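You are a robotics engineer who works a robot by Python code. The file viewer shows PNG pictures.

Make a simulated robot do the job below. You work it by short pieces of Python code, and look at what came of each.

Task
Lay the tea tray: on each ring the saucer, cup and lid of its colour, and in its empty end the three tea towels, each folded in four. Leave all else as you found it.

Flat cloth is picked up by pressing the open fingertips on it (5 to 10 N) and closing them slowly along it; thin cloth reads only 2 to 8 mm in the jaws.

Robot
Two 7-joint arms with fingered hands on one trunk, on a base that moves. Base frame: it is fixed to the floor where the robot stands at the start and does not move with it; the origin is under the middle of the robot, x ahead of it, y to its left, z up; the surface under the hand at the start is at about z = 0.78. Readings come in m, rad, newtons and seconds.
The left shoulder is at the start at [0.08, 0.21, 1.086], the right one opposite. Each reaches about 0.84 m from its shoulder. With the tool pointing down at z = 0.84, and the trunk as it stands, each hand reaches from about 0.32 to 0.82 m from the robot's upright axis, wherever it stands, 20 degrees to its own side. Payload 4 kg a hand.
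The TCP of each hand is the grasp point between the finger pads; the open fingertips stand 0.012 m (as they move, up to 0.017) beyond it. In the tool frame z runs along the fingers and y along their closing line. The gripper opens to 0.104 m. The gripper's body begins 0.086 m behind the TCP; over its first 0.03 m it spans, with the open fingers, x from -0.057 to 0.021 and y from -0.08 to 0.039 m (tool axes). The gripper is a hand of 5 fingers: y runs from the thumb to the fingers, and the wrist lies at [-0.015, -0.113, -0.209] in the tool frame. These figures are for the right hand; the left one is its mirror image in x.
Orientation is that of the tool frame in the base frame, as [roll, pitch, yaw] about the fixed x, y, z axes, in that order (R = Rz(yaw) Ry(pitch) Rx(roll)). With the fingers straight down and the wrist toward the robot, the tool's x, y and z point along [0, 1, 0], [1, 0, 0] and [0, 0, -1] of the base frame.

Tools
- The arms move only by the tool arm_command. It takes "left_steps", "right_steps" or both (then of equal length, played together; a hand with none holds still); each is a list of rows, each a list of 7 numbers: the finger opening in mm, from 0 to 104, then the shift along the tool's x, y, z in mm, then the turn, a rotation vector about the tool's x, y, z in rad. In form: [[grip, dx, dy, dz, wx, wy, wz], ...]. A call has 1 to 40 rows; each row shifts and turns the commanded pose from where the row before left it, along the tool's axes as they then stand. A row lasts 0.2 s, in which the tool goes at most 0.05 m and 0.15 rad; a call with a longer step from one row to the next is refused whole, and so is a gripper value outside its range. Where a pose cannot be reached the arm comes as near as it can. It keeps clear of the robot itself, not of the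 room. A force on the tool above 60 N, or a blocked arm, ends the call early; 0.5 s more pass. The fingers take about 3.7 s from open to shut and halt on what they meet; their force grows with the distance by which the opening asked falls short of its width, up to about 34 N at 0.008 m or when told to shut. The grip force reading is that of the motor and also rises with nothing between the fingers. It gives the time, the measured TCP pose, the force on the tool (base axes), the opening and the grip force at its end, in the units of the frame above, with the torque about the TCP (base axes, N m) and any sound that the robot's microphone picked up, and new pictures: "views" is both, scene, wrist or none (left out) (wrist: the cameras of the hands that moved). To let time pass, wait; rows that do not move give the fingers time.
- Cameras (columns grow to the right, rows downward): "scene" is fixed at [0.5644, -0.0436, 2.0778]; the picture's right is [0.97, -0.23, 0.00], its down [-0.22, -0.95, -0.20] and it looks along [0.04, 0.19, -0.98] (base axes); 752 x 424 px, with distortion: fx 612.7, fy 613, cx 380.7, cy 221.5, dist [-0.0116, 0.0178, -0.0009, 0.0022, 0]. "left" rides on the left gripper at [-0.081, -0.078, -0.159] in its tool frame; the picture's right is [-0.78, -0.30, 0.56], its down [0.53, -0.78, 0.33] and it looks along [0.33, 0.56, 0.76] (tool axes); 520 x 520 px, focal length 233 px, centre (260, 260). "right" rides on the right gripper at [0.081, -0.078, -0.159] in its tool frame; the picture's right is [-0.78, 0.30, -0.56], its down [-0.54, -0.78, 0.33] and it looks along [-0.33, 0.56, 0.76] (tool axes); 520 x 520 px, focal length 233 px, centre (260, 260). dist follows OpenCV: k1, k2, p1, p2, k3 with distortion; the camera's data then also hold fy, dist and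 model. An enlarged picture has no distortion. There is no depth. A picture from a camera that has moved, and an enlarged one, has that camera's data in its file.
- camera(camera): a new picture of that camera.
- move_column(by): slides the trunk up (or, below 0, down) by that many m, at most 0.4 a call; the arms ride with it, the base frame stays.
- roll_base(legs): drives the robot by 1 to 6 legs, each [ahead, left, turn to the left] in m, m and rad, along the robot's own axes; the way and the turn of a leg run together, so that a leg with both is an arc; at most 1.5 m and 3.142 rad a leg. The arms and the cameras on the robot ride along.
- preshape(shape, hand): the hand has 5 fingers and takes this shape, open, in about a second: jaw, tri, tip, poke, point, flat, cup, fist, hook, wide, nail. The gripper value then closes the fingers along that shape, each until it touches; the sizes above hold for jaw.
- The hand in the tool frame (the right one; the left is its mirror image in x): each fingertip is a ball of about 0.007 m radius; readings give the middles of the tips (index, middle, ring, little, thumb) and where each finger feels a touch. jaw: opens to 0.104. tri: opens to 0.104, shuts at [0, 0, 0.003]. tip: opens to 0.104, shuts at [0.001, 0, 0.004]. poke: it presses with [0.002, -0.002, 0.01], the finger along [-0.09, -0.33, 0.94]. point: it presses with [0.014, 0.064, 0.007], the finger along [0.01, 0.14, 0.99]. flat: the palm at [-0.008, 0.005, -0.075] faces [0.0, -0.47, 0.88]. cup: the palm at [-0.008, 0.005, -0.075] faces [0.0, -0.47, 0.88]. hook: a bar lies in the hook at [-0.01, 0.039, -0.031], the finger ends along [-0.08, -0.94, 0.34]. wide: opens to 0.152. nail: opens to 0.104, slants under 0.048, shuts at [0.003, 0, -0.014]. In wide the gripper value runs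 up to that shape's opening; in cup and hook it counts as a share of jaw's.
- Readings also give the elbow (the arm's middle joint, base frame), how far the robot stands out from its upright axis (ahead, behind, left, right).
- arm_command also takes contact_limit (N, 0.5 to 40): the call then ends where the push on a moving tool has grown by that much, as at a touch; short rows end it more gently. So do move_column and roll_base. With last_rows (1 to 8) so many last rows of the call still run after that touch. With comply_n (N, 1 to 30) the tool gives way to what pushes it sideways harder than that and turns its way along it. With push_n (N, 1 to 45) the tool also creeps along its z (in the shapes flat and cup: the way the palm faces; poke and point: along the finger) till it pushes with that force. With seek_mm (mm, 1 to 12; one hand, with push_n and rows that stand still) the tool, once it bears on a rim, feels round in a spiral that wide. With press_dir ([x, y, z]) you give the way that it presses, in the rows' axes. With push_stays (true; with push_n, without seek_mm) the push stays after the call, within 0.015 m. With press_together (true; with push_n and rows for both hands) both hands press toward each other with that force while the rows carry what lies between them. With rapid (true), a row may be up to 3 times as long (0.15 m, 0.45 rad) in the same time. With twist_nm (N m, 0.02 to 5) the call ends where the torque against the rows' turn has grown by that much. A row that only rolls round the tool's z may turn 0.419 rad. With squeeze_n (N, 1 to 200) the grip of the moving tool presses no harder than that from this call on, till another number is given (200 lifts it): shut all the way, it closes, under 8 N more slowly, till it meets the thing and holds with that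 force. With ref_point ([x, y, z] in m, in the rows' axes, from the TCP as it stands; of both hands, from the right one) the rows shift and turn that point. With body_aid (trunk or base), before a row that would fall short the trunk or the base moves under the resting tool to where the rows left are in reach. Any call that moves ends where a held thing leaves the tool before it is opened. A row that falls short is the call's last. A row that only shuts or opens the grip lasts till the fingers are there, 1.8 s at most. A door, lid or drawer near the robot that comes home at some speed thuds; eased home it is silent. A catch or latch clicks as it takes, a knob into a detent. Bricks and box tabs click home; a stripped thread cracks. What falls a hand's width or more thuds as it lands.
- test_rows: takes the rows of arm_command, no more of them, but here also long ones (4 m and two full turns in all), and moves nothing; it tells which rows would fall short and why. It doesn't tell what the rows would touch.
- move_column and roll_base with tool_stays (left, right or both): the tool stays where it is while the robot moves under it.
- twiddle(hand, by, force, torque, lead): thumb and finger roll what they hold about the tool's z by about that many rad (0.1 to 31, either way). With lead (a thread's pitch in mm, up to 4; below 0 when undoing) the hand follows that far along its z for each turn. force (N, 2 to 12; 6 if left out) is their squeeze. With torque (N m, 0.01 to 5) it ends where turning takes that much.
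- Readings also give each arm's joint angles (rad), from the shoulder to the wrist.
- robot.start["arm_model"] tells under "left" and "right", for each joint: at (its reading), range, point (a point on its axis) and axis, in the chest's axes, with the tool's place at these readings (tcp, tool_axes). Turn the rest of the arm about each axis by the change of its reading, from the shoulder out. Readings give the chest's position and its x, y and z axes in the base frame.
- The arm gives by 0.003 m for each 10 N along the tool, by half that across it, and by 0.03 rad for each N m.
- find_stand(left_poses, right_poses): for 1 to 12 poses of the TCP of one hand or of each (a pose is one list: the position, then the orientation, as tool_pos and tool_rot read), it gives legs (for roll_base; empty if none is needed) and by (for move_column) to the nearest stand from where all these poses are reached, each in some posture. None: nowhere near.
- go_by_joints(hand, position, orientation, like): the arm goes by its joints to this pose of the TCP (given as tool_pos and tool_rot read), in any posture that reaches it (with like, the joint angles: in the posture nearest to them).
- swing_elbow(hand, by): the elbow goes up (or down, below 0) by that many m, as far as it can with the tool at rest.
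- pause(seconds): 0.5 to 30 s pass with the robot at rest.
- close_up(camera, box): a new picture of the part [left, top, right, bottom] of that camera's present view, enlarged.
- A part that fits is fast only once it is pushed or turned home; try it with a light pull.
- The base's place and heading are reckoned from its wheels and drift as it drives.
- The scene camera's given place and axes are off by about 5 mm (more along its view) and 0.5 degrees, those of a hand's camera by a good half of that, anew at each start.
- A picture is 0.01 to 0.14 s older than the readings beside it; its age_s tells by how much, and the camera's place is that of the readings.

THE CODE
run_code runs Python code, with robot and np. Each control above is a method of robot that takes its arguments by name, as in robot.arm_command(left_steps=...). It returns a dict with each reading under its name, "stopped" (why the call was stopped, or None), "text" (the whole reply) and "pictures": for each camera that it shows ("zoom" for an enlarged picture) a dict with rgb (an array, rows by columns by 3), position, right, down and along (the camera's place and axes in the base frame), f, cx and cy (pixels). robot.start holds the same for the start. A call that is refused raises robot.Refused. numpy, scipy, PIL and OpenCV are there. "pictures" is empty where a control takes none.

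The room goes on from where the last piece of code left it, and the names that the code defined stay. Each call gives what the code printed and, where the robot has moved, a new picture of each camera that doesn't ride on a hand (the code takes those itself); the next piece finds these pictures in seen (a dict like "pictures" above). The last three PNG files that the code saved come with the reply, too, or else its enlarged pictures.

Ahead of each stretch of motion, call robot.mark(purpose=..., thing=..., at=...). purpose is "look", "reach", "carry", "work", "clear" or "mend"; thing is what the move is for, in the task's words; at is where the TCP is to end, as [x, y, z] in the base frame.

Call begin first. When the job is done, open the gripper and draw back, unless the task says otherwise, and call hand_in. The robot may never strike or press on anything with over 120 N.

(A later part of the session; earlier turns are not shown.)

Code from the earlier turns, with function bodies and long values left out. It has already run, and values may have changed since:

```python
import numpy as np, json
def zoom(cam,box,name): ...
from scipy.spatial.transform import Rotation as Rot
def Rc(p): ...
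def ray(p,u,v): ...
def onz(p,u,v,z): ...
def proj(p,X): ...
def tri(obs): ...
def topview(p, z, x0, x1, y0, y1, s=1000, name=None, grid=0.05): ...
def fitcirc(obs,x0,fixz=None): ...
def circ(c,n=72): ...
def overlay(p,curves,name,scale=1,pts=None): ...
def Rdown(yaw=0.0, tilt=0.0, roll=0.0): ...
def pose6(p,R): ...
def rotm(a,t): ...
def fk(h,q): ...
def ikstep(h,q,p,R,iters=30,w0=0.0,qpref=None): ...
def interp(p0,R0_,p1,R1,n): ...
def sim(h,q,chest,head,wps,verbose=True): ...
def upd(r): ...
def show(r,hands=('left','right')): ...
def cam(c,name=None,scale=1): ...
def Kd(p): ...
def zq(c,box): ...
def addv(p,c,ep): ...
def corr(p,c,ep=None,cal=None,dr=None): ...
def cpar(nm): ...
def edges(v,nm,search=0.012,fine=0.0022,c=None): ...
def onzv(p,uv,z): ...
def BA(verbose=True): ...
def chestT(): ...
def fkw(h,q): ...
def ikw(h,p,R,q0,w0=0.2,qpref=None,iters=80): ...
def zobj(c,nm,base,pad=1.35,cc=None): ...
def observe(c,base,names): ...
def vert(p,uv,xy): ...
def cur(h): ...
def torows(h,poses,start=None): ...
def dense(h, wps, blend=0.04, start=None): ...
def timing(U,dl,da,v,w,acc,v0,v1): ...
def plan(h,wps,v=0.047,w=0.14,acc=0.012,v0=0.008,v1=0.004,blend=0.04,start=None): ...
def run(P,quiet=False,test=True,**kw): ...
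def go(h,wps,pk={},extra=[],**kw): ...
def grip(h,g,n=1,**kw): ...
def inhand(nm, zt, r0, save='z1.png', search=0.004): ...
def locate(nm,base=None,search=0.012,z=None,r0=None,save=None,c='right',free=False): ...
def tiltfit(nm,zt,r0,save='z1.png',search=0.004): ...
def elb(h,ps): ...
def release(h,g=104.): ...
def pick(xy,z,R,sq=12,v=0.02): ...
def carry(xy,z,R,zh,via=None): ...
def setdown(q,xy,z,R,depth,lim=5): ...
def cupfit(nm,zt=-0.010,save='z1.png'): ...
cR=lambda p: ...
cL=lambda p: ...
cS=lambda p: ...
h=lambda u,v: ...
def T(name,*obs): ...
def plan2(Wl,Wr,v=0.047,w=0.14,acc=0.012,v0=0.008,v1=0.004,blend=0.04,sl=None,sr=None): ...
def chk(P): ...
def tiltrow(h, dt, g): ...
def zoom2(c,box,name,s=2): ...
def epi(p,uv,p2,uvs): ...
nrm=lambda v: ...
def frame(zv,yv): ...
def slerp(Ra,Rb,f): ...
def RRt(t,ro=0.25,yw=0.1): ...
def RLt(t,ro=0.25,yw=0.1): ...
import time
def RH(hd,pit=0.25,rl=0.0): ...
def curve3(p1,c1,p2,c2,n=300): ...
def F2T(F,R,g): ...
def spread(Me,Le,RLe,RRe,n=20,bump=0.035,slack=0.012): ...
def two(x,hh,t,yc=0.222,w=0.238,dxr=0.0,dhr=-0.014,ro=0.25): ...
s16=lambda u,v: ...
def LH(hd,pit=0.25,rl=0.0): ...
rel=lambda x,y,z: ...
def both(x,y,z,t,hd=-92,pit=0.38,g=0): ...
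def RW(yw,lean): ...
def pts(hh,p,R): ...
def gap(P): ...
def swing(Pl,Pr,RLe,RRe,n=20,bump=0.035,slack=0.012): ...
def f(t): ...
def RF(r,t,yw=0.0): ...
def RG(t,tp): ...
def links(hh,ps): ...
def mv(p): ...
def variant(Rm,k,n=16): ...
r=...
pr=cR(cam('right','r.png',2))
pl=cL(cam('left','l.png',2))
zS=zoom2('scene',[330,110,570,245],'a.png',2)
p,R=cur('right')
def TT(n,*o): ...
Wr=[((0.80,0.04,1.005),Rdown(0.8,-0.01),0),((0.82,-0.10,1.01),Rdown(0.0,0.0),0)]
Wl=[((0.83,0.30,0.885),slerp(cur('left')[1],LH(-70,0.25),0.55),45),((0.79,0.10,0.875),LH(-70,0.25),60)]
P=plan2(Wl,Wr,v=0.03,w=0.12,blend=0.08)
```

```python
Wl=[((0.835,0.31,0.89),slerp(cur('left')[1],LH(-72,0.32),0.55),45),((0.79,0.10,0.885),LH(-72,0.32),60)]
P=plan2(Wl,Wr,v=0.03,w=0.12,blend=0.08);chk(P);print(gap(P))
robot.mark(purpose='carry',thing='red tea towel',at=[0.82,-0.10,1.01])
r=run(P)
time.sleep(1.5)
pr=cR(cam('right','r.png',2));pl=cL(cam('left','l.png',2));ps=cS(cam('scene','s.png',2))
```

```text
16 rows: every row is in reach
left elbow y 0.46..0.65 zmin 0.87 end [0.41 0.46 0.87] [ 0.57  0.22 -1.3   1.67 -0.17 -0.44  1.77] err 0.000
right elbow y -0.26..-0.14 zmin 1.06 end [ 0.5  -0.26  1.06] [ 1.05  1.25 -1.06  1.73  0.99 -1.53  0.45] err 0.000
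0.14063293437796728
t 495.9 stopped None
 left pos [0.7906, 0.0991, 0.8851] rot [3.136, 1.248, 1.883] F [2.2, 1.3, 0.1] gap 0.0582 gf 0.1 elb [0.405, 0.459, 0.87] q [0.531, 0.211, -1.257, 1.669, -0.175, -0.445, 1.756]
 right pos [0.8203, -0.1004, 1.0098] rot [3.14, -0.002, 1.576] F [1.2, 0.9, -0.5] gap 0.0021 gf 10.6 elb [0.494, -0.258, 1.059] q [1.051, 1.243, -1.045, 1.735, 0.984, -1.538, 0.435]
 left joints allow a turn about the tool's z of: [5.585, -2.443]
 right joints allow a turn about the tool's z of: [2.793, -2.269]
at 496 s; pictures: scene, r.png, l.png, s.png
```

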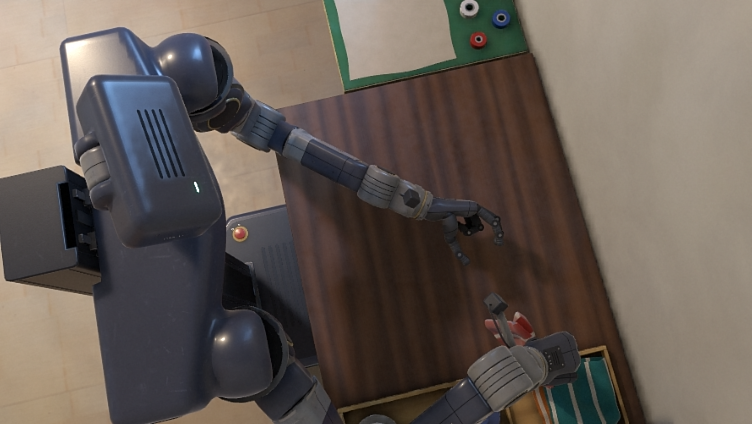

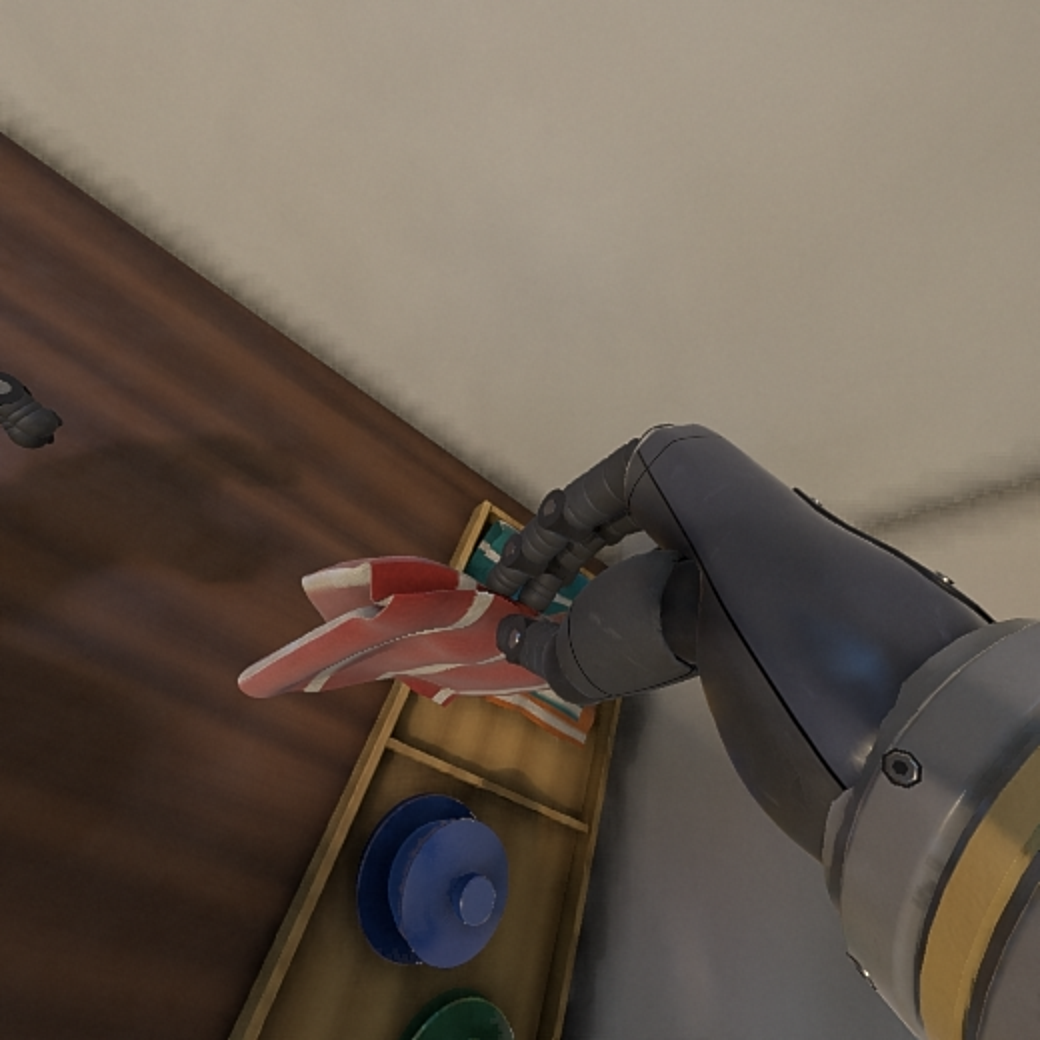

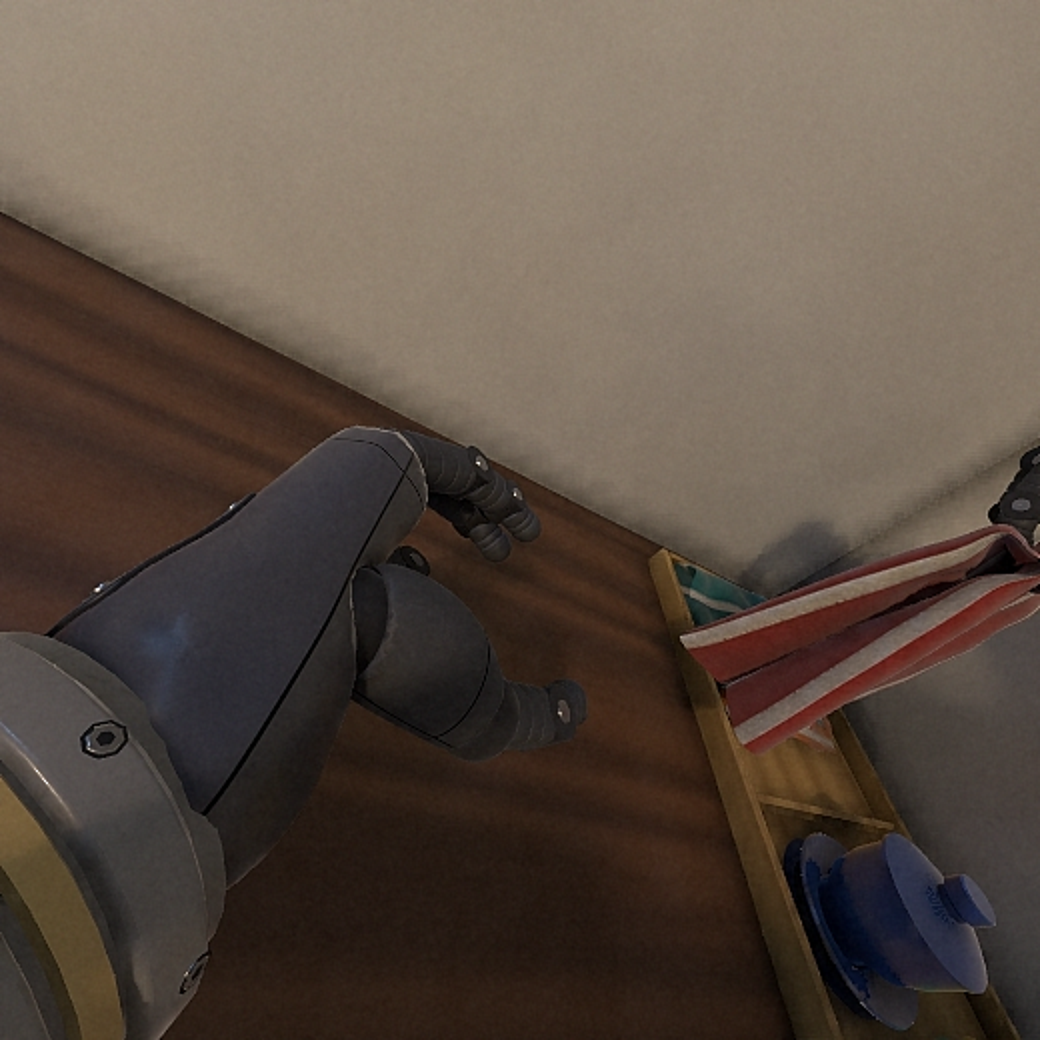

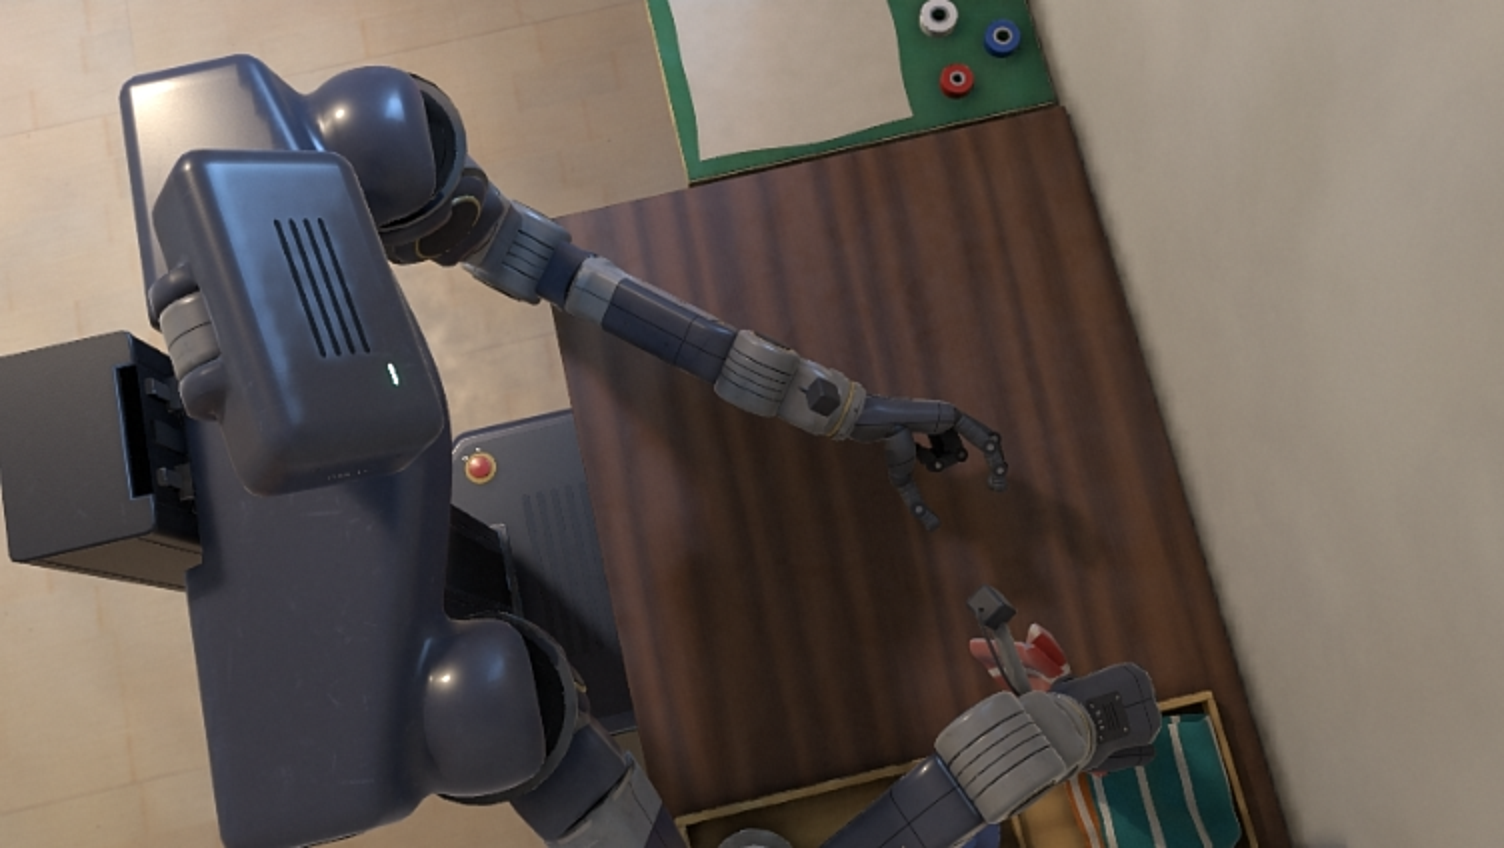

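```python
zl=zoom2('left',[330,230,520,420],'zl.png');zr=zoom2('right',[110,220,310,420],'zr.png');zs=zoom2('scene',[440,285,640,398],'zs.png')
```

```text
at 496 s; pictures: zl.png, zr.png, zs.png
```

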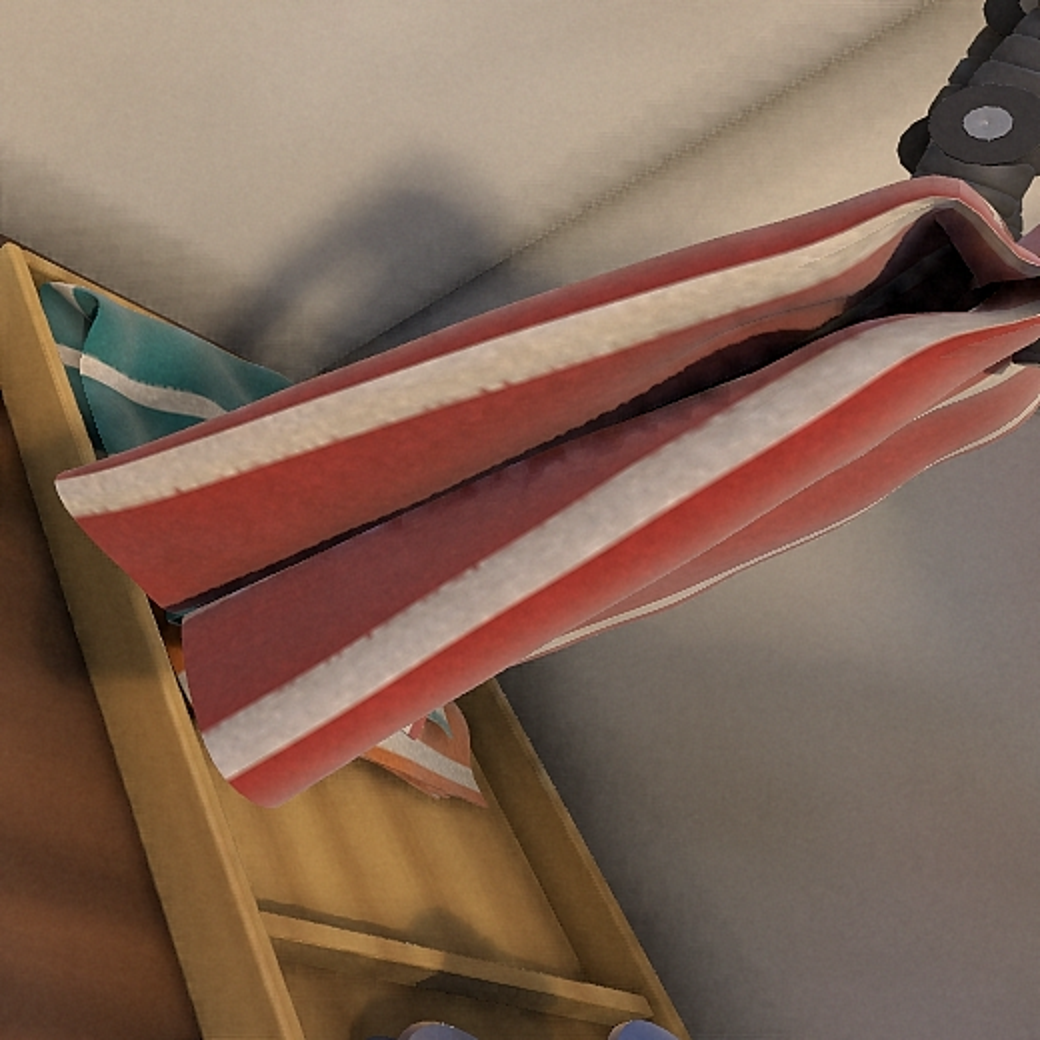

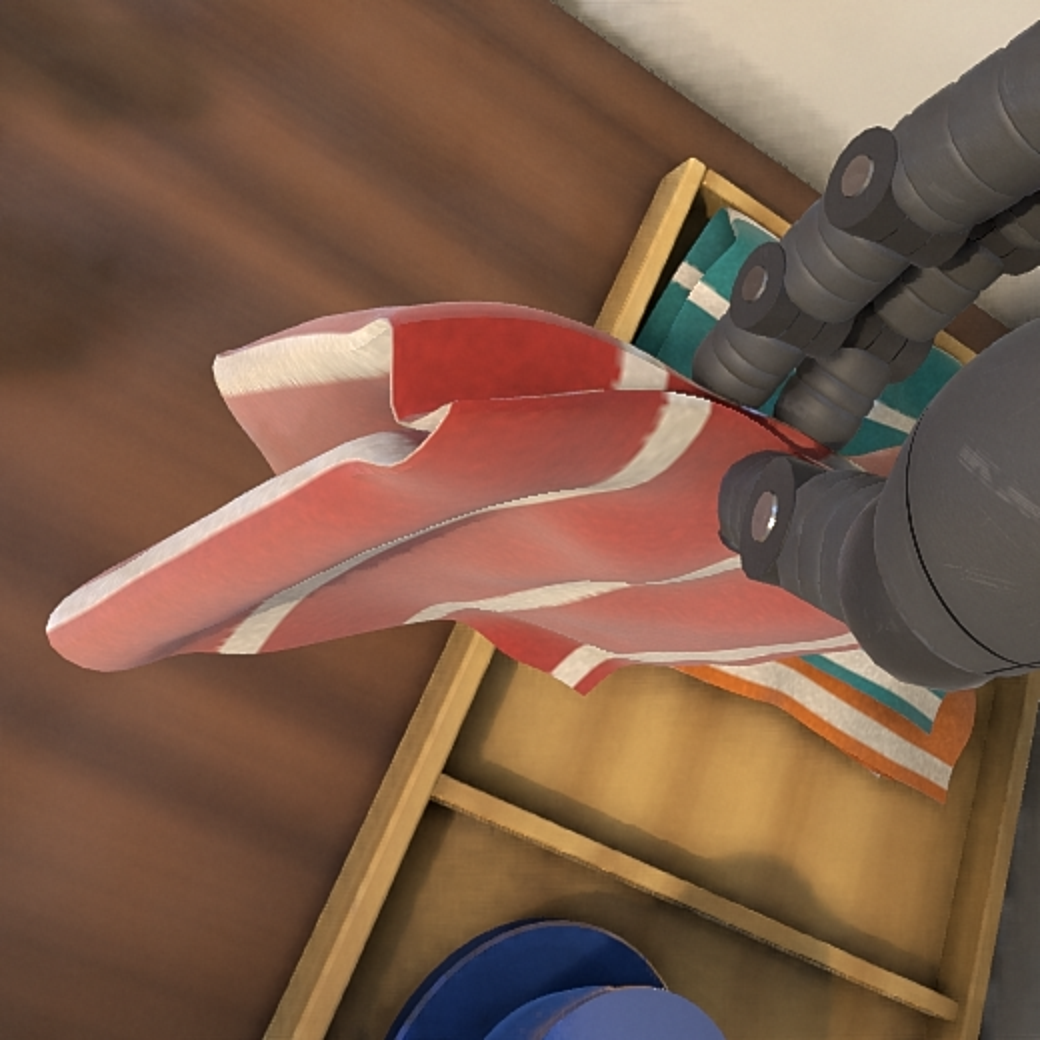

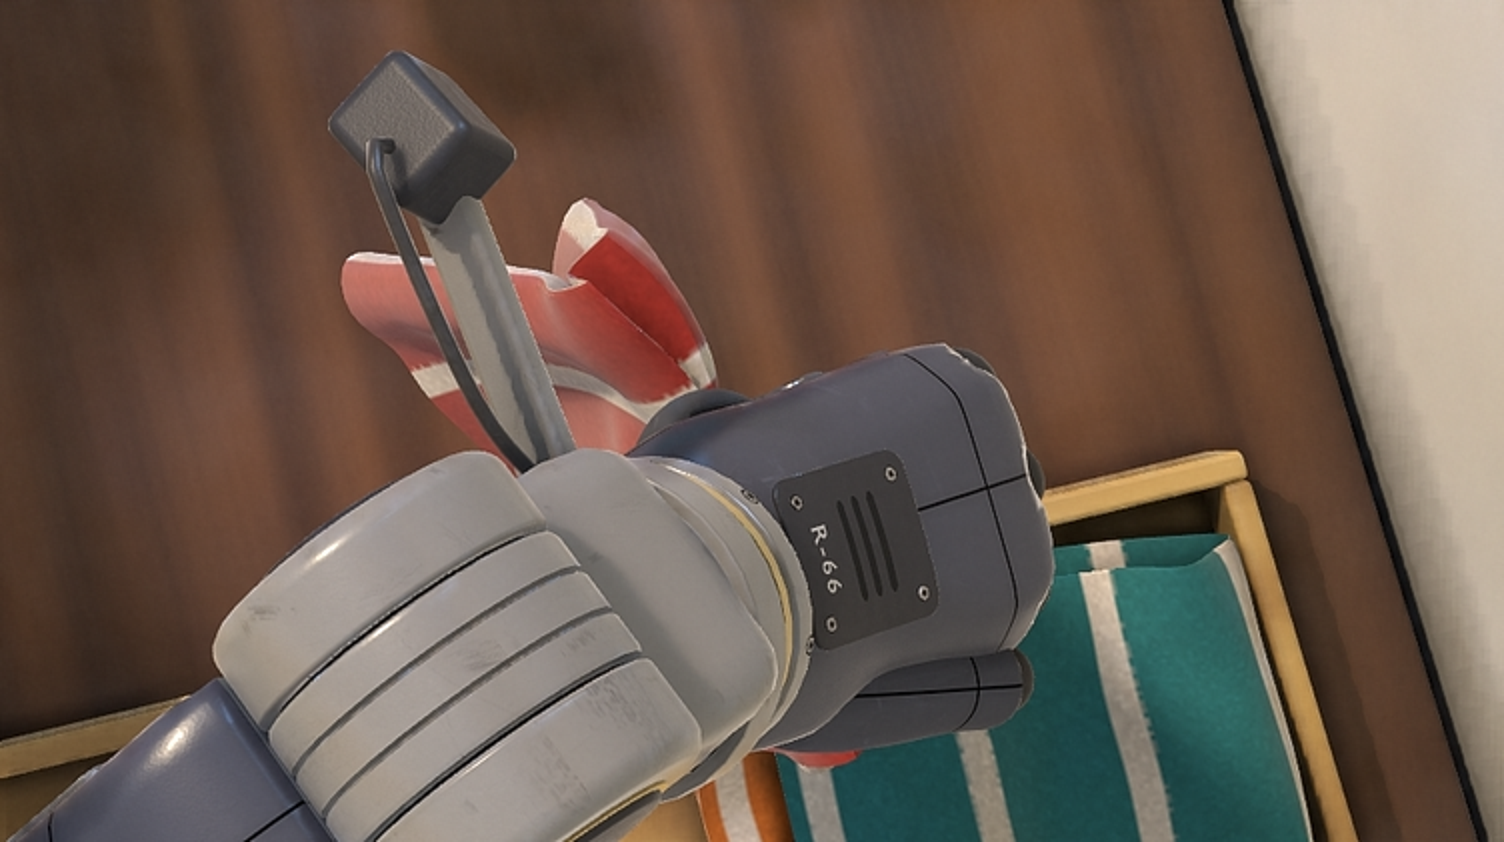

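```python
p,R=cur('right')
def TT(n,*o):
    X=T(n,*o);print('    rel',((X-p)*1000).round(0));return X
TT('near half bottom s3',(zl,h(218,760)),(zr,h(48,622)),(zs,h(352,256)))
TT('far half bottom s3',(zl,h(62,495)),(zr,h(216,375)))
TT('far top',(zl,h(945,200)),(zr,h(390,321)),(zs,h(606,229)))
TT('near s4 bottom',(zr,h(238,653)),(zs,h(417,380)))
TT('corner B near half',(zl,h(420,738)),(zr,h(584,695)))
print(np.linalg.norm(p-0))
```

```text
near half bottom s3 [ 0.767  -0.0354  0.8748] [0.0021, 0.0003, 0.0022]
    rel [ -53.   65. -135.]
far half bottom s3 [ 0.8309 -0.0362  0.8606] [0.0012, 0.0012]
    rel [  11.   64. -149.]
far top [ 0.8019 -0.0442  1.0124] [0.0009, 0.0009, 0.0015]
    rel [-18.  56.   3.]
near s4 bottom [ 0.7753 -0.0714  0.8696] [0.0014, 0.0014]
    rel [ -45.   29. -140.]
corner B near half [ 0.8023 -0.1573  0.8575] [0.0, 0.0]
    rel [ -18.  -57. -152.]
1.3048633223445283
at 496 s; pictures: none, as the robot has not moved
```

```python
z1=zoom2('left',[380,340,440,400],'z1.png');z2=zoom2('left',[325,268,385,328],'z2.png');z3=zoom2('right',[235,320,315,400],'z3.png')
```

```text
at 496 s; pictures: z1.png, z2.png, z3.png
```

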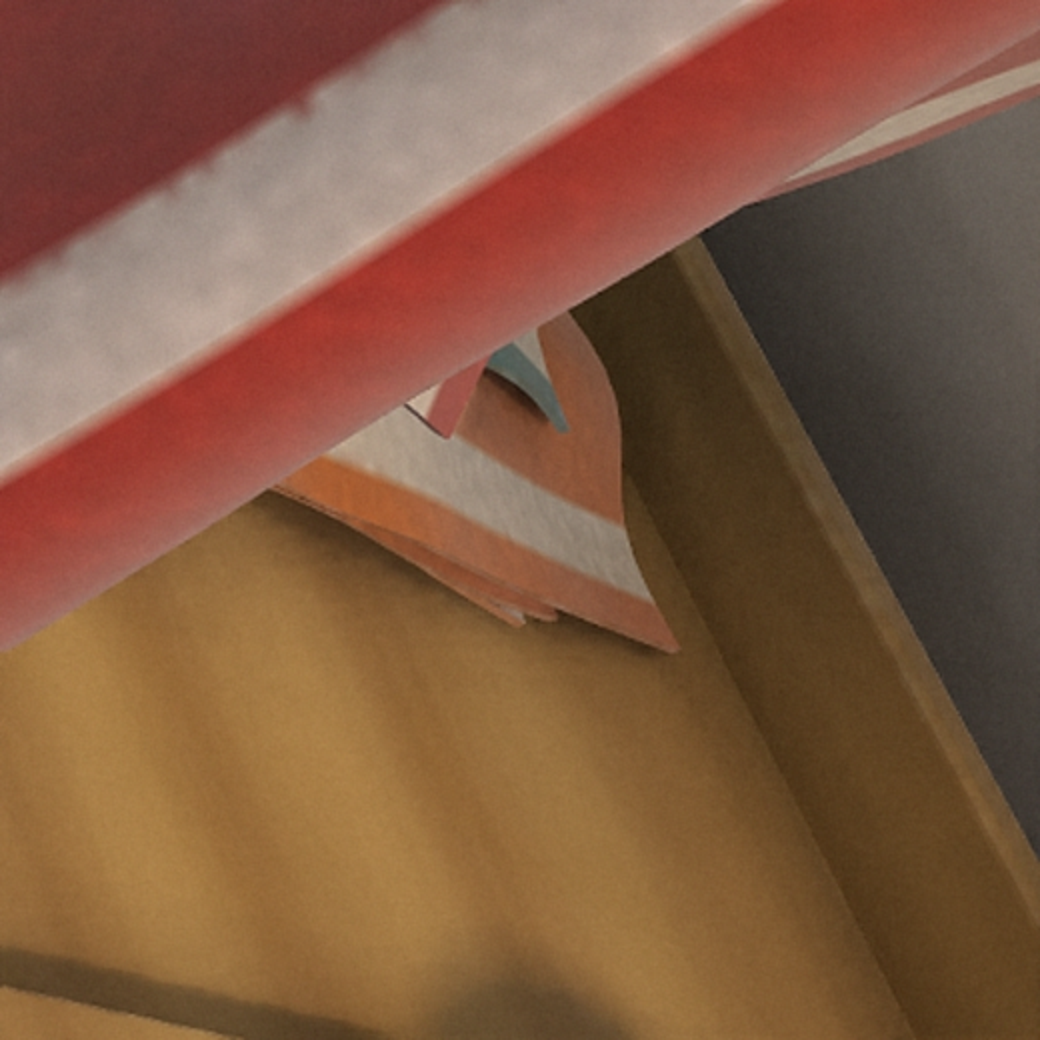

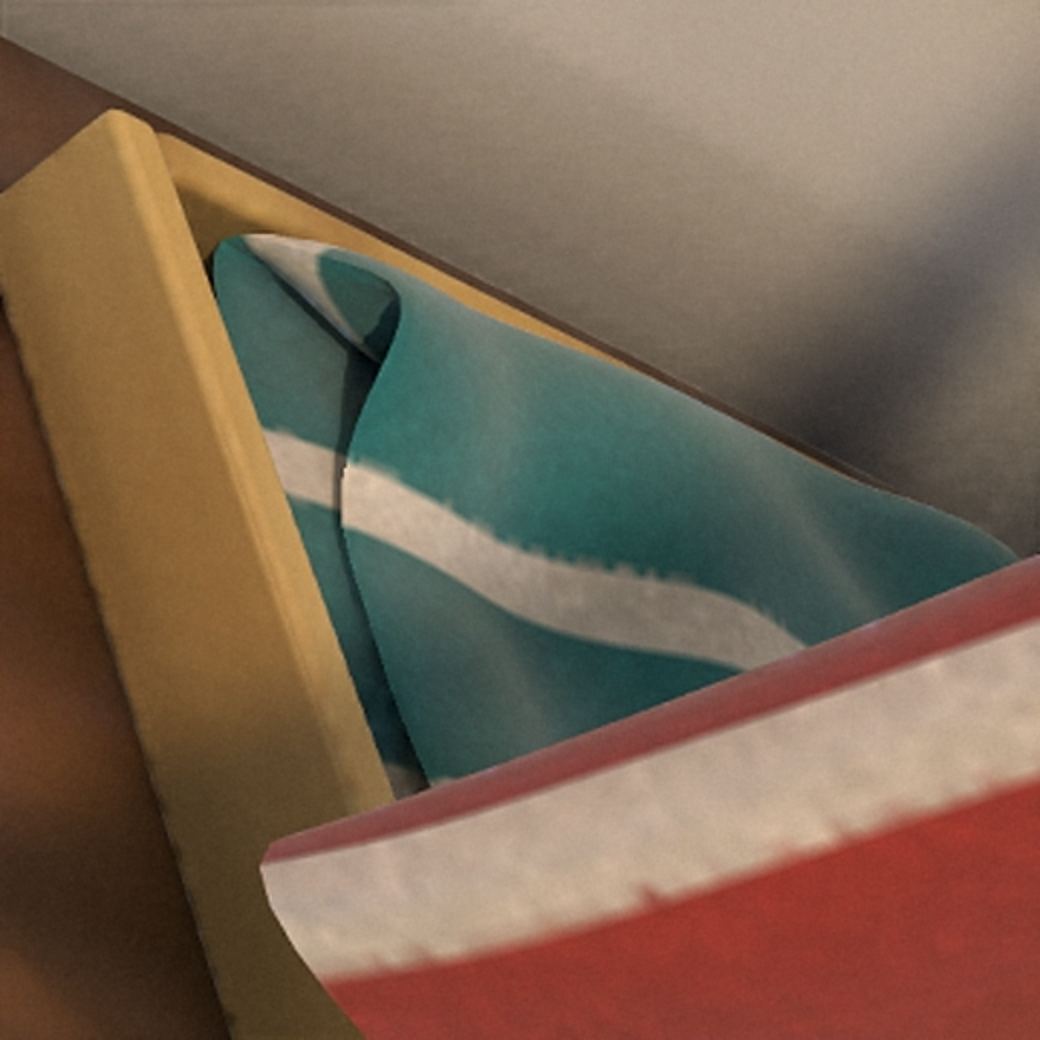

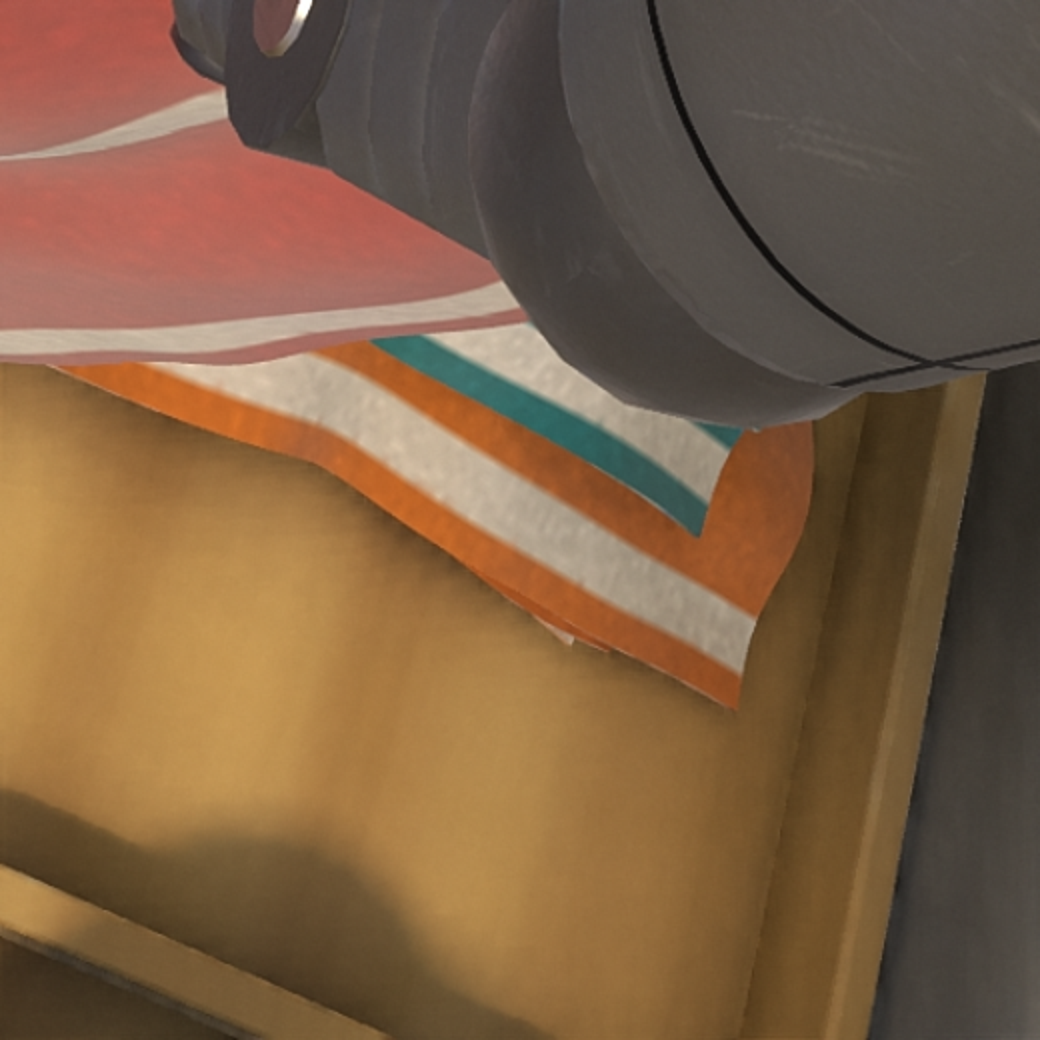

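```python
yy=-0.232
W=[((0.818,-0.215,0.99),Rdown(0,0),0),((0.818,yy,0.950),Rdown(0,-0.03),0),((0.858,yy,0.934),Rdown(0,-0.12),0),((0.905,yy,0.897),Rdown(0,-0.22),0)]
P={'right':plan('right',W,v=0.018,acc=0.005,v0=0.006,blend=0.02)};chk(P)
Q={'right':plan('right',W+[((0.945,yy,0.85),Rdown(0,-0.33),0)],v=0.018,acc=0.005,v0=0.006,blend=0.02)};chk(Q)
robot.mark(purpose='carry',thing='red tea towel',at=[0.945,yy,0.85])
r=run(P)
time.sleep(1)
pr=cR(cam('right','r.png',2));zl=zoom2('left',[315,235,485,405],'zl.png');zr=zoom2('right',[95,215,335,455],'zr.png')
```

```text
17 rows: every row is in reach
right elbow y -0.27..-0.23 zmin 1.03 end [ 0.54 -0.23  1.07] [ 0.85  1.28 -1.08  0.86  1.07 -1.3  -0.11] err 0.000
20 rows: every row is in reach
right elbow y -0.27..-0.17 zmin 1.04 end [ 0.62 -0.17  1.1 ] [ 0.51  1.38 -1.05  0.21  1.13 -1.19 -0.35] err 0.000
t 500.0 stopped None
 right pos [0.9048, -0.2325, 0.8971] rot [-2.92, 0.003, 1.568] F [0.3, -0.3, -0.6] gap 0.0018 gf 11.0 elb [0.542, -0.232, 1.07] q [0.857, 1.281, -1.079, 0.867, 1.065, -1.306, -0.105]
 right joints allow a turn about the tool's z of: [1.745, -0.698]
at 500 s; pictures: scene, r.png, zl.png, zr.png
```

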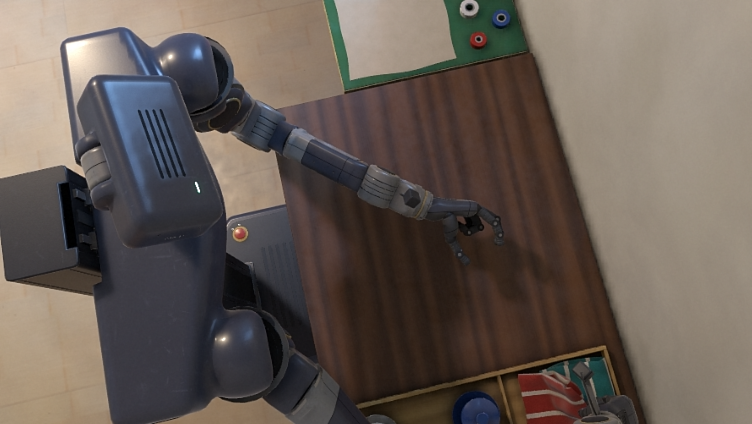

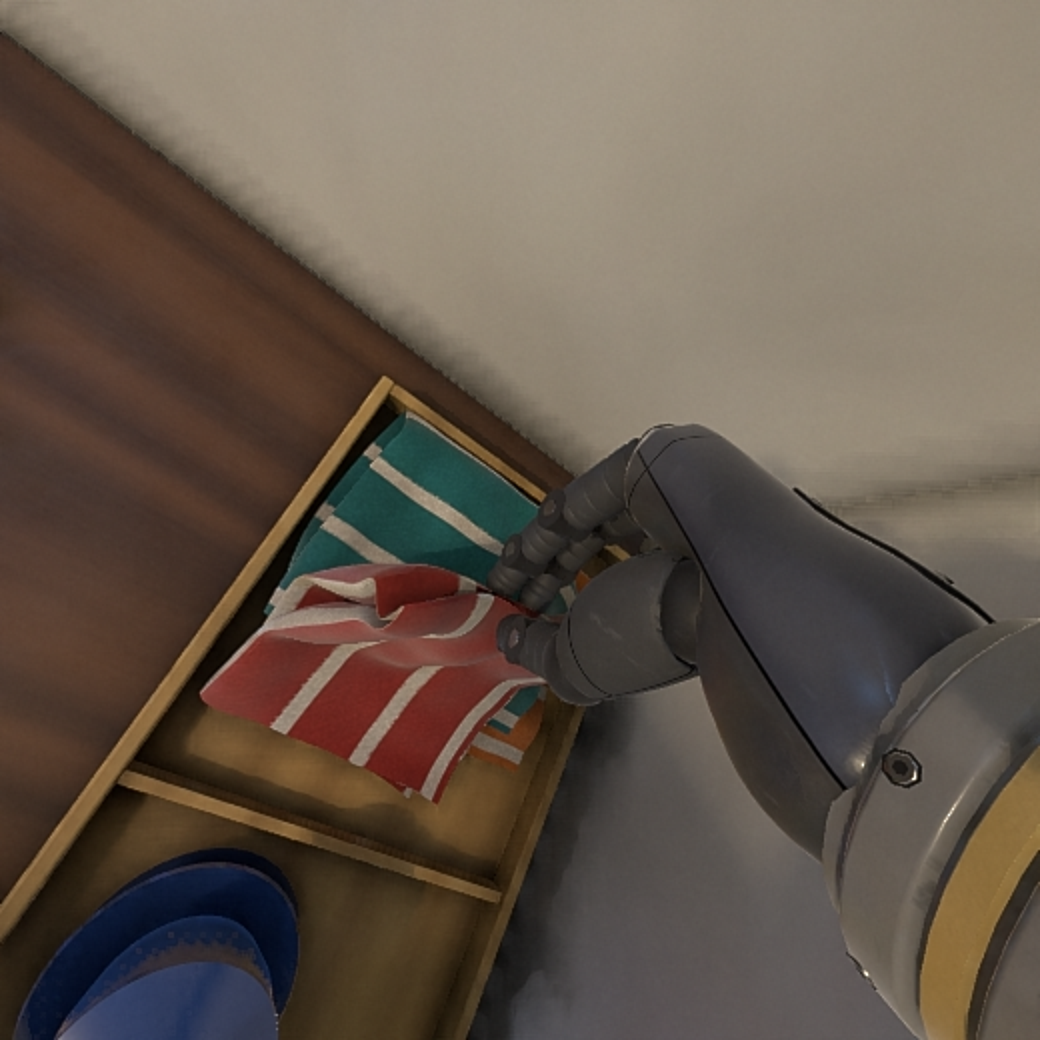

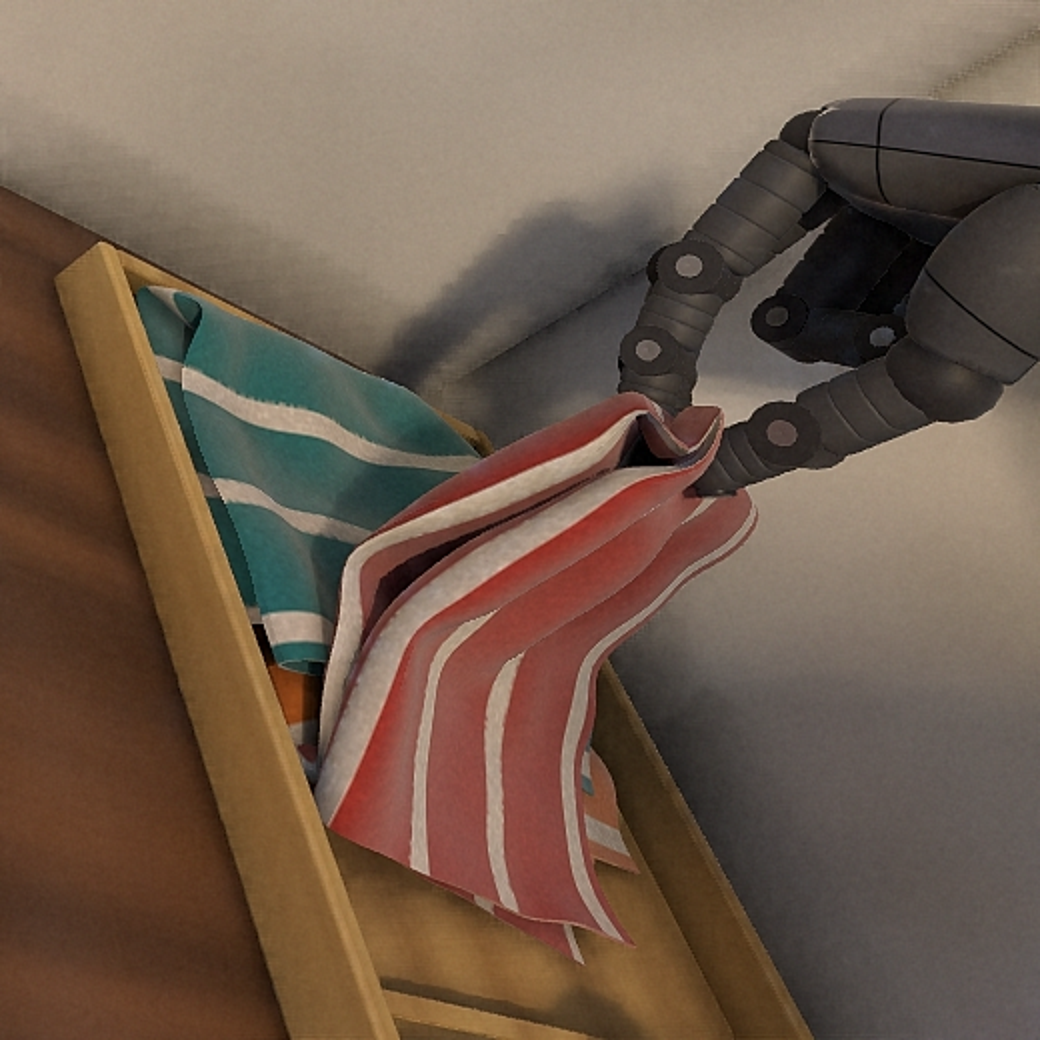

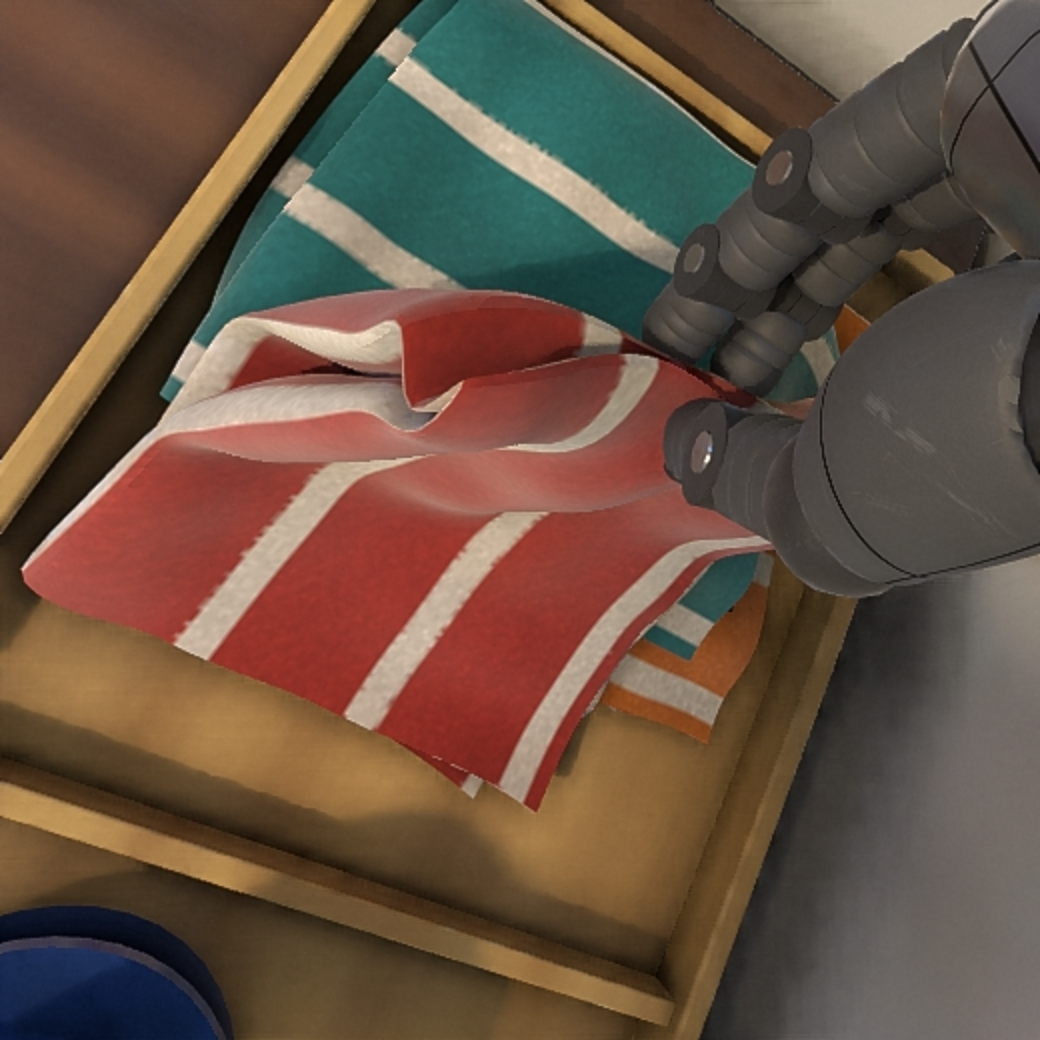

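```python
p,R=cur('right')
TT('near corner',(zl,h(634,945)),(zr,h(538,812)));TT('lower corner',(zl,h(584,964)),(zr,h(474,797)));TT('s4',(zl,h(420,873)),(zr,h(190,650)))
Re=Rot.from_euler('y',0.33).as_matrix()@Rdown(-0.15,0)
W=[((0.928,yy,0.872),slerp(R,Re,0.55),0),((0.944,yy,0.847),Re,0)]
P={'right':plan('right',W,v=0.012,acc=0.004,v0=0.005,v1=0.003,blend=0.012)};chk(P)
r=run(P)
time.sleep(1)
pr=cR(cam('right','r.png',2));zl=zoom2('left',[315,235,485,405],'zl.png');zr=zoom2('right',[75,215,335,475],'zr.png')
```

```text
near corner [ 0.8071 -0.293   0.7978] [0.0005, 0.0005]
    rel [-98. -61. -99.]
lower corner [ 0.803  -0.2791  0.7882] [0.0007, 0.0007]
    rel [-102.  -47. -109.]
s4 [ 0.8116 -0.1954  0.7972] [0.0009, 0.0009]
    rel [ -93.   37. -100.]
7 rows: every row is in reach
right elbow y -0.23..-0.18 zmin 1.07 end [ 0.61 -0.18  1.09] [ 0.55  1.35 -1.1   0.35  1.04 -1.19 -0.1 ] err 0.000
t 502.1 stopped None
 right pos [0.9441, -0.2326, 0.8464] rot [-2.813, 0.046, 1.424] F [-0.1, -0.6, -0.5] gap 0.0018 gf 10.6 elb [0.606, -0.174, 1.089] q [0.56, 1.346, -1.08, 0.353, 1.023, -1.196, -0.103]
 right joints allow a turn about the tool's z of: [0.873, -0.175]
at 502 s; pictures: scene, r.png, zl.png, zr.png
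```

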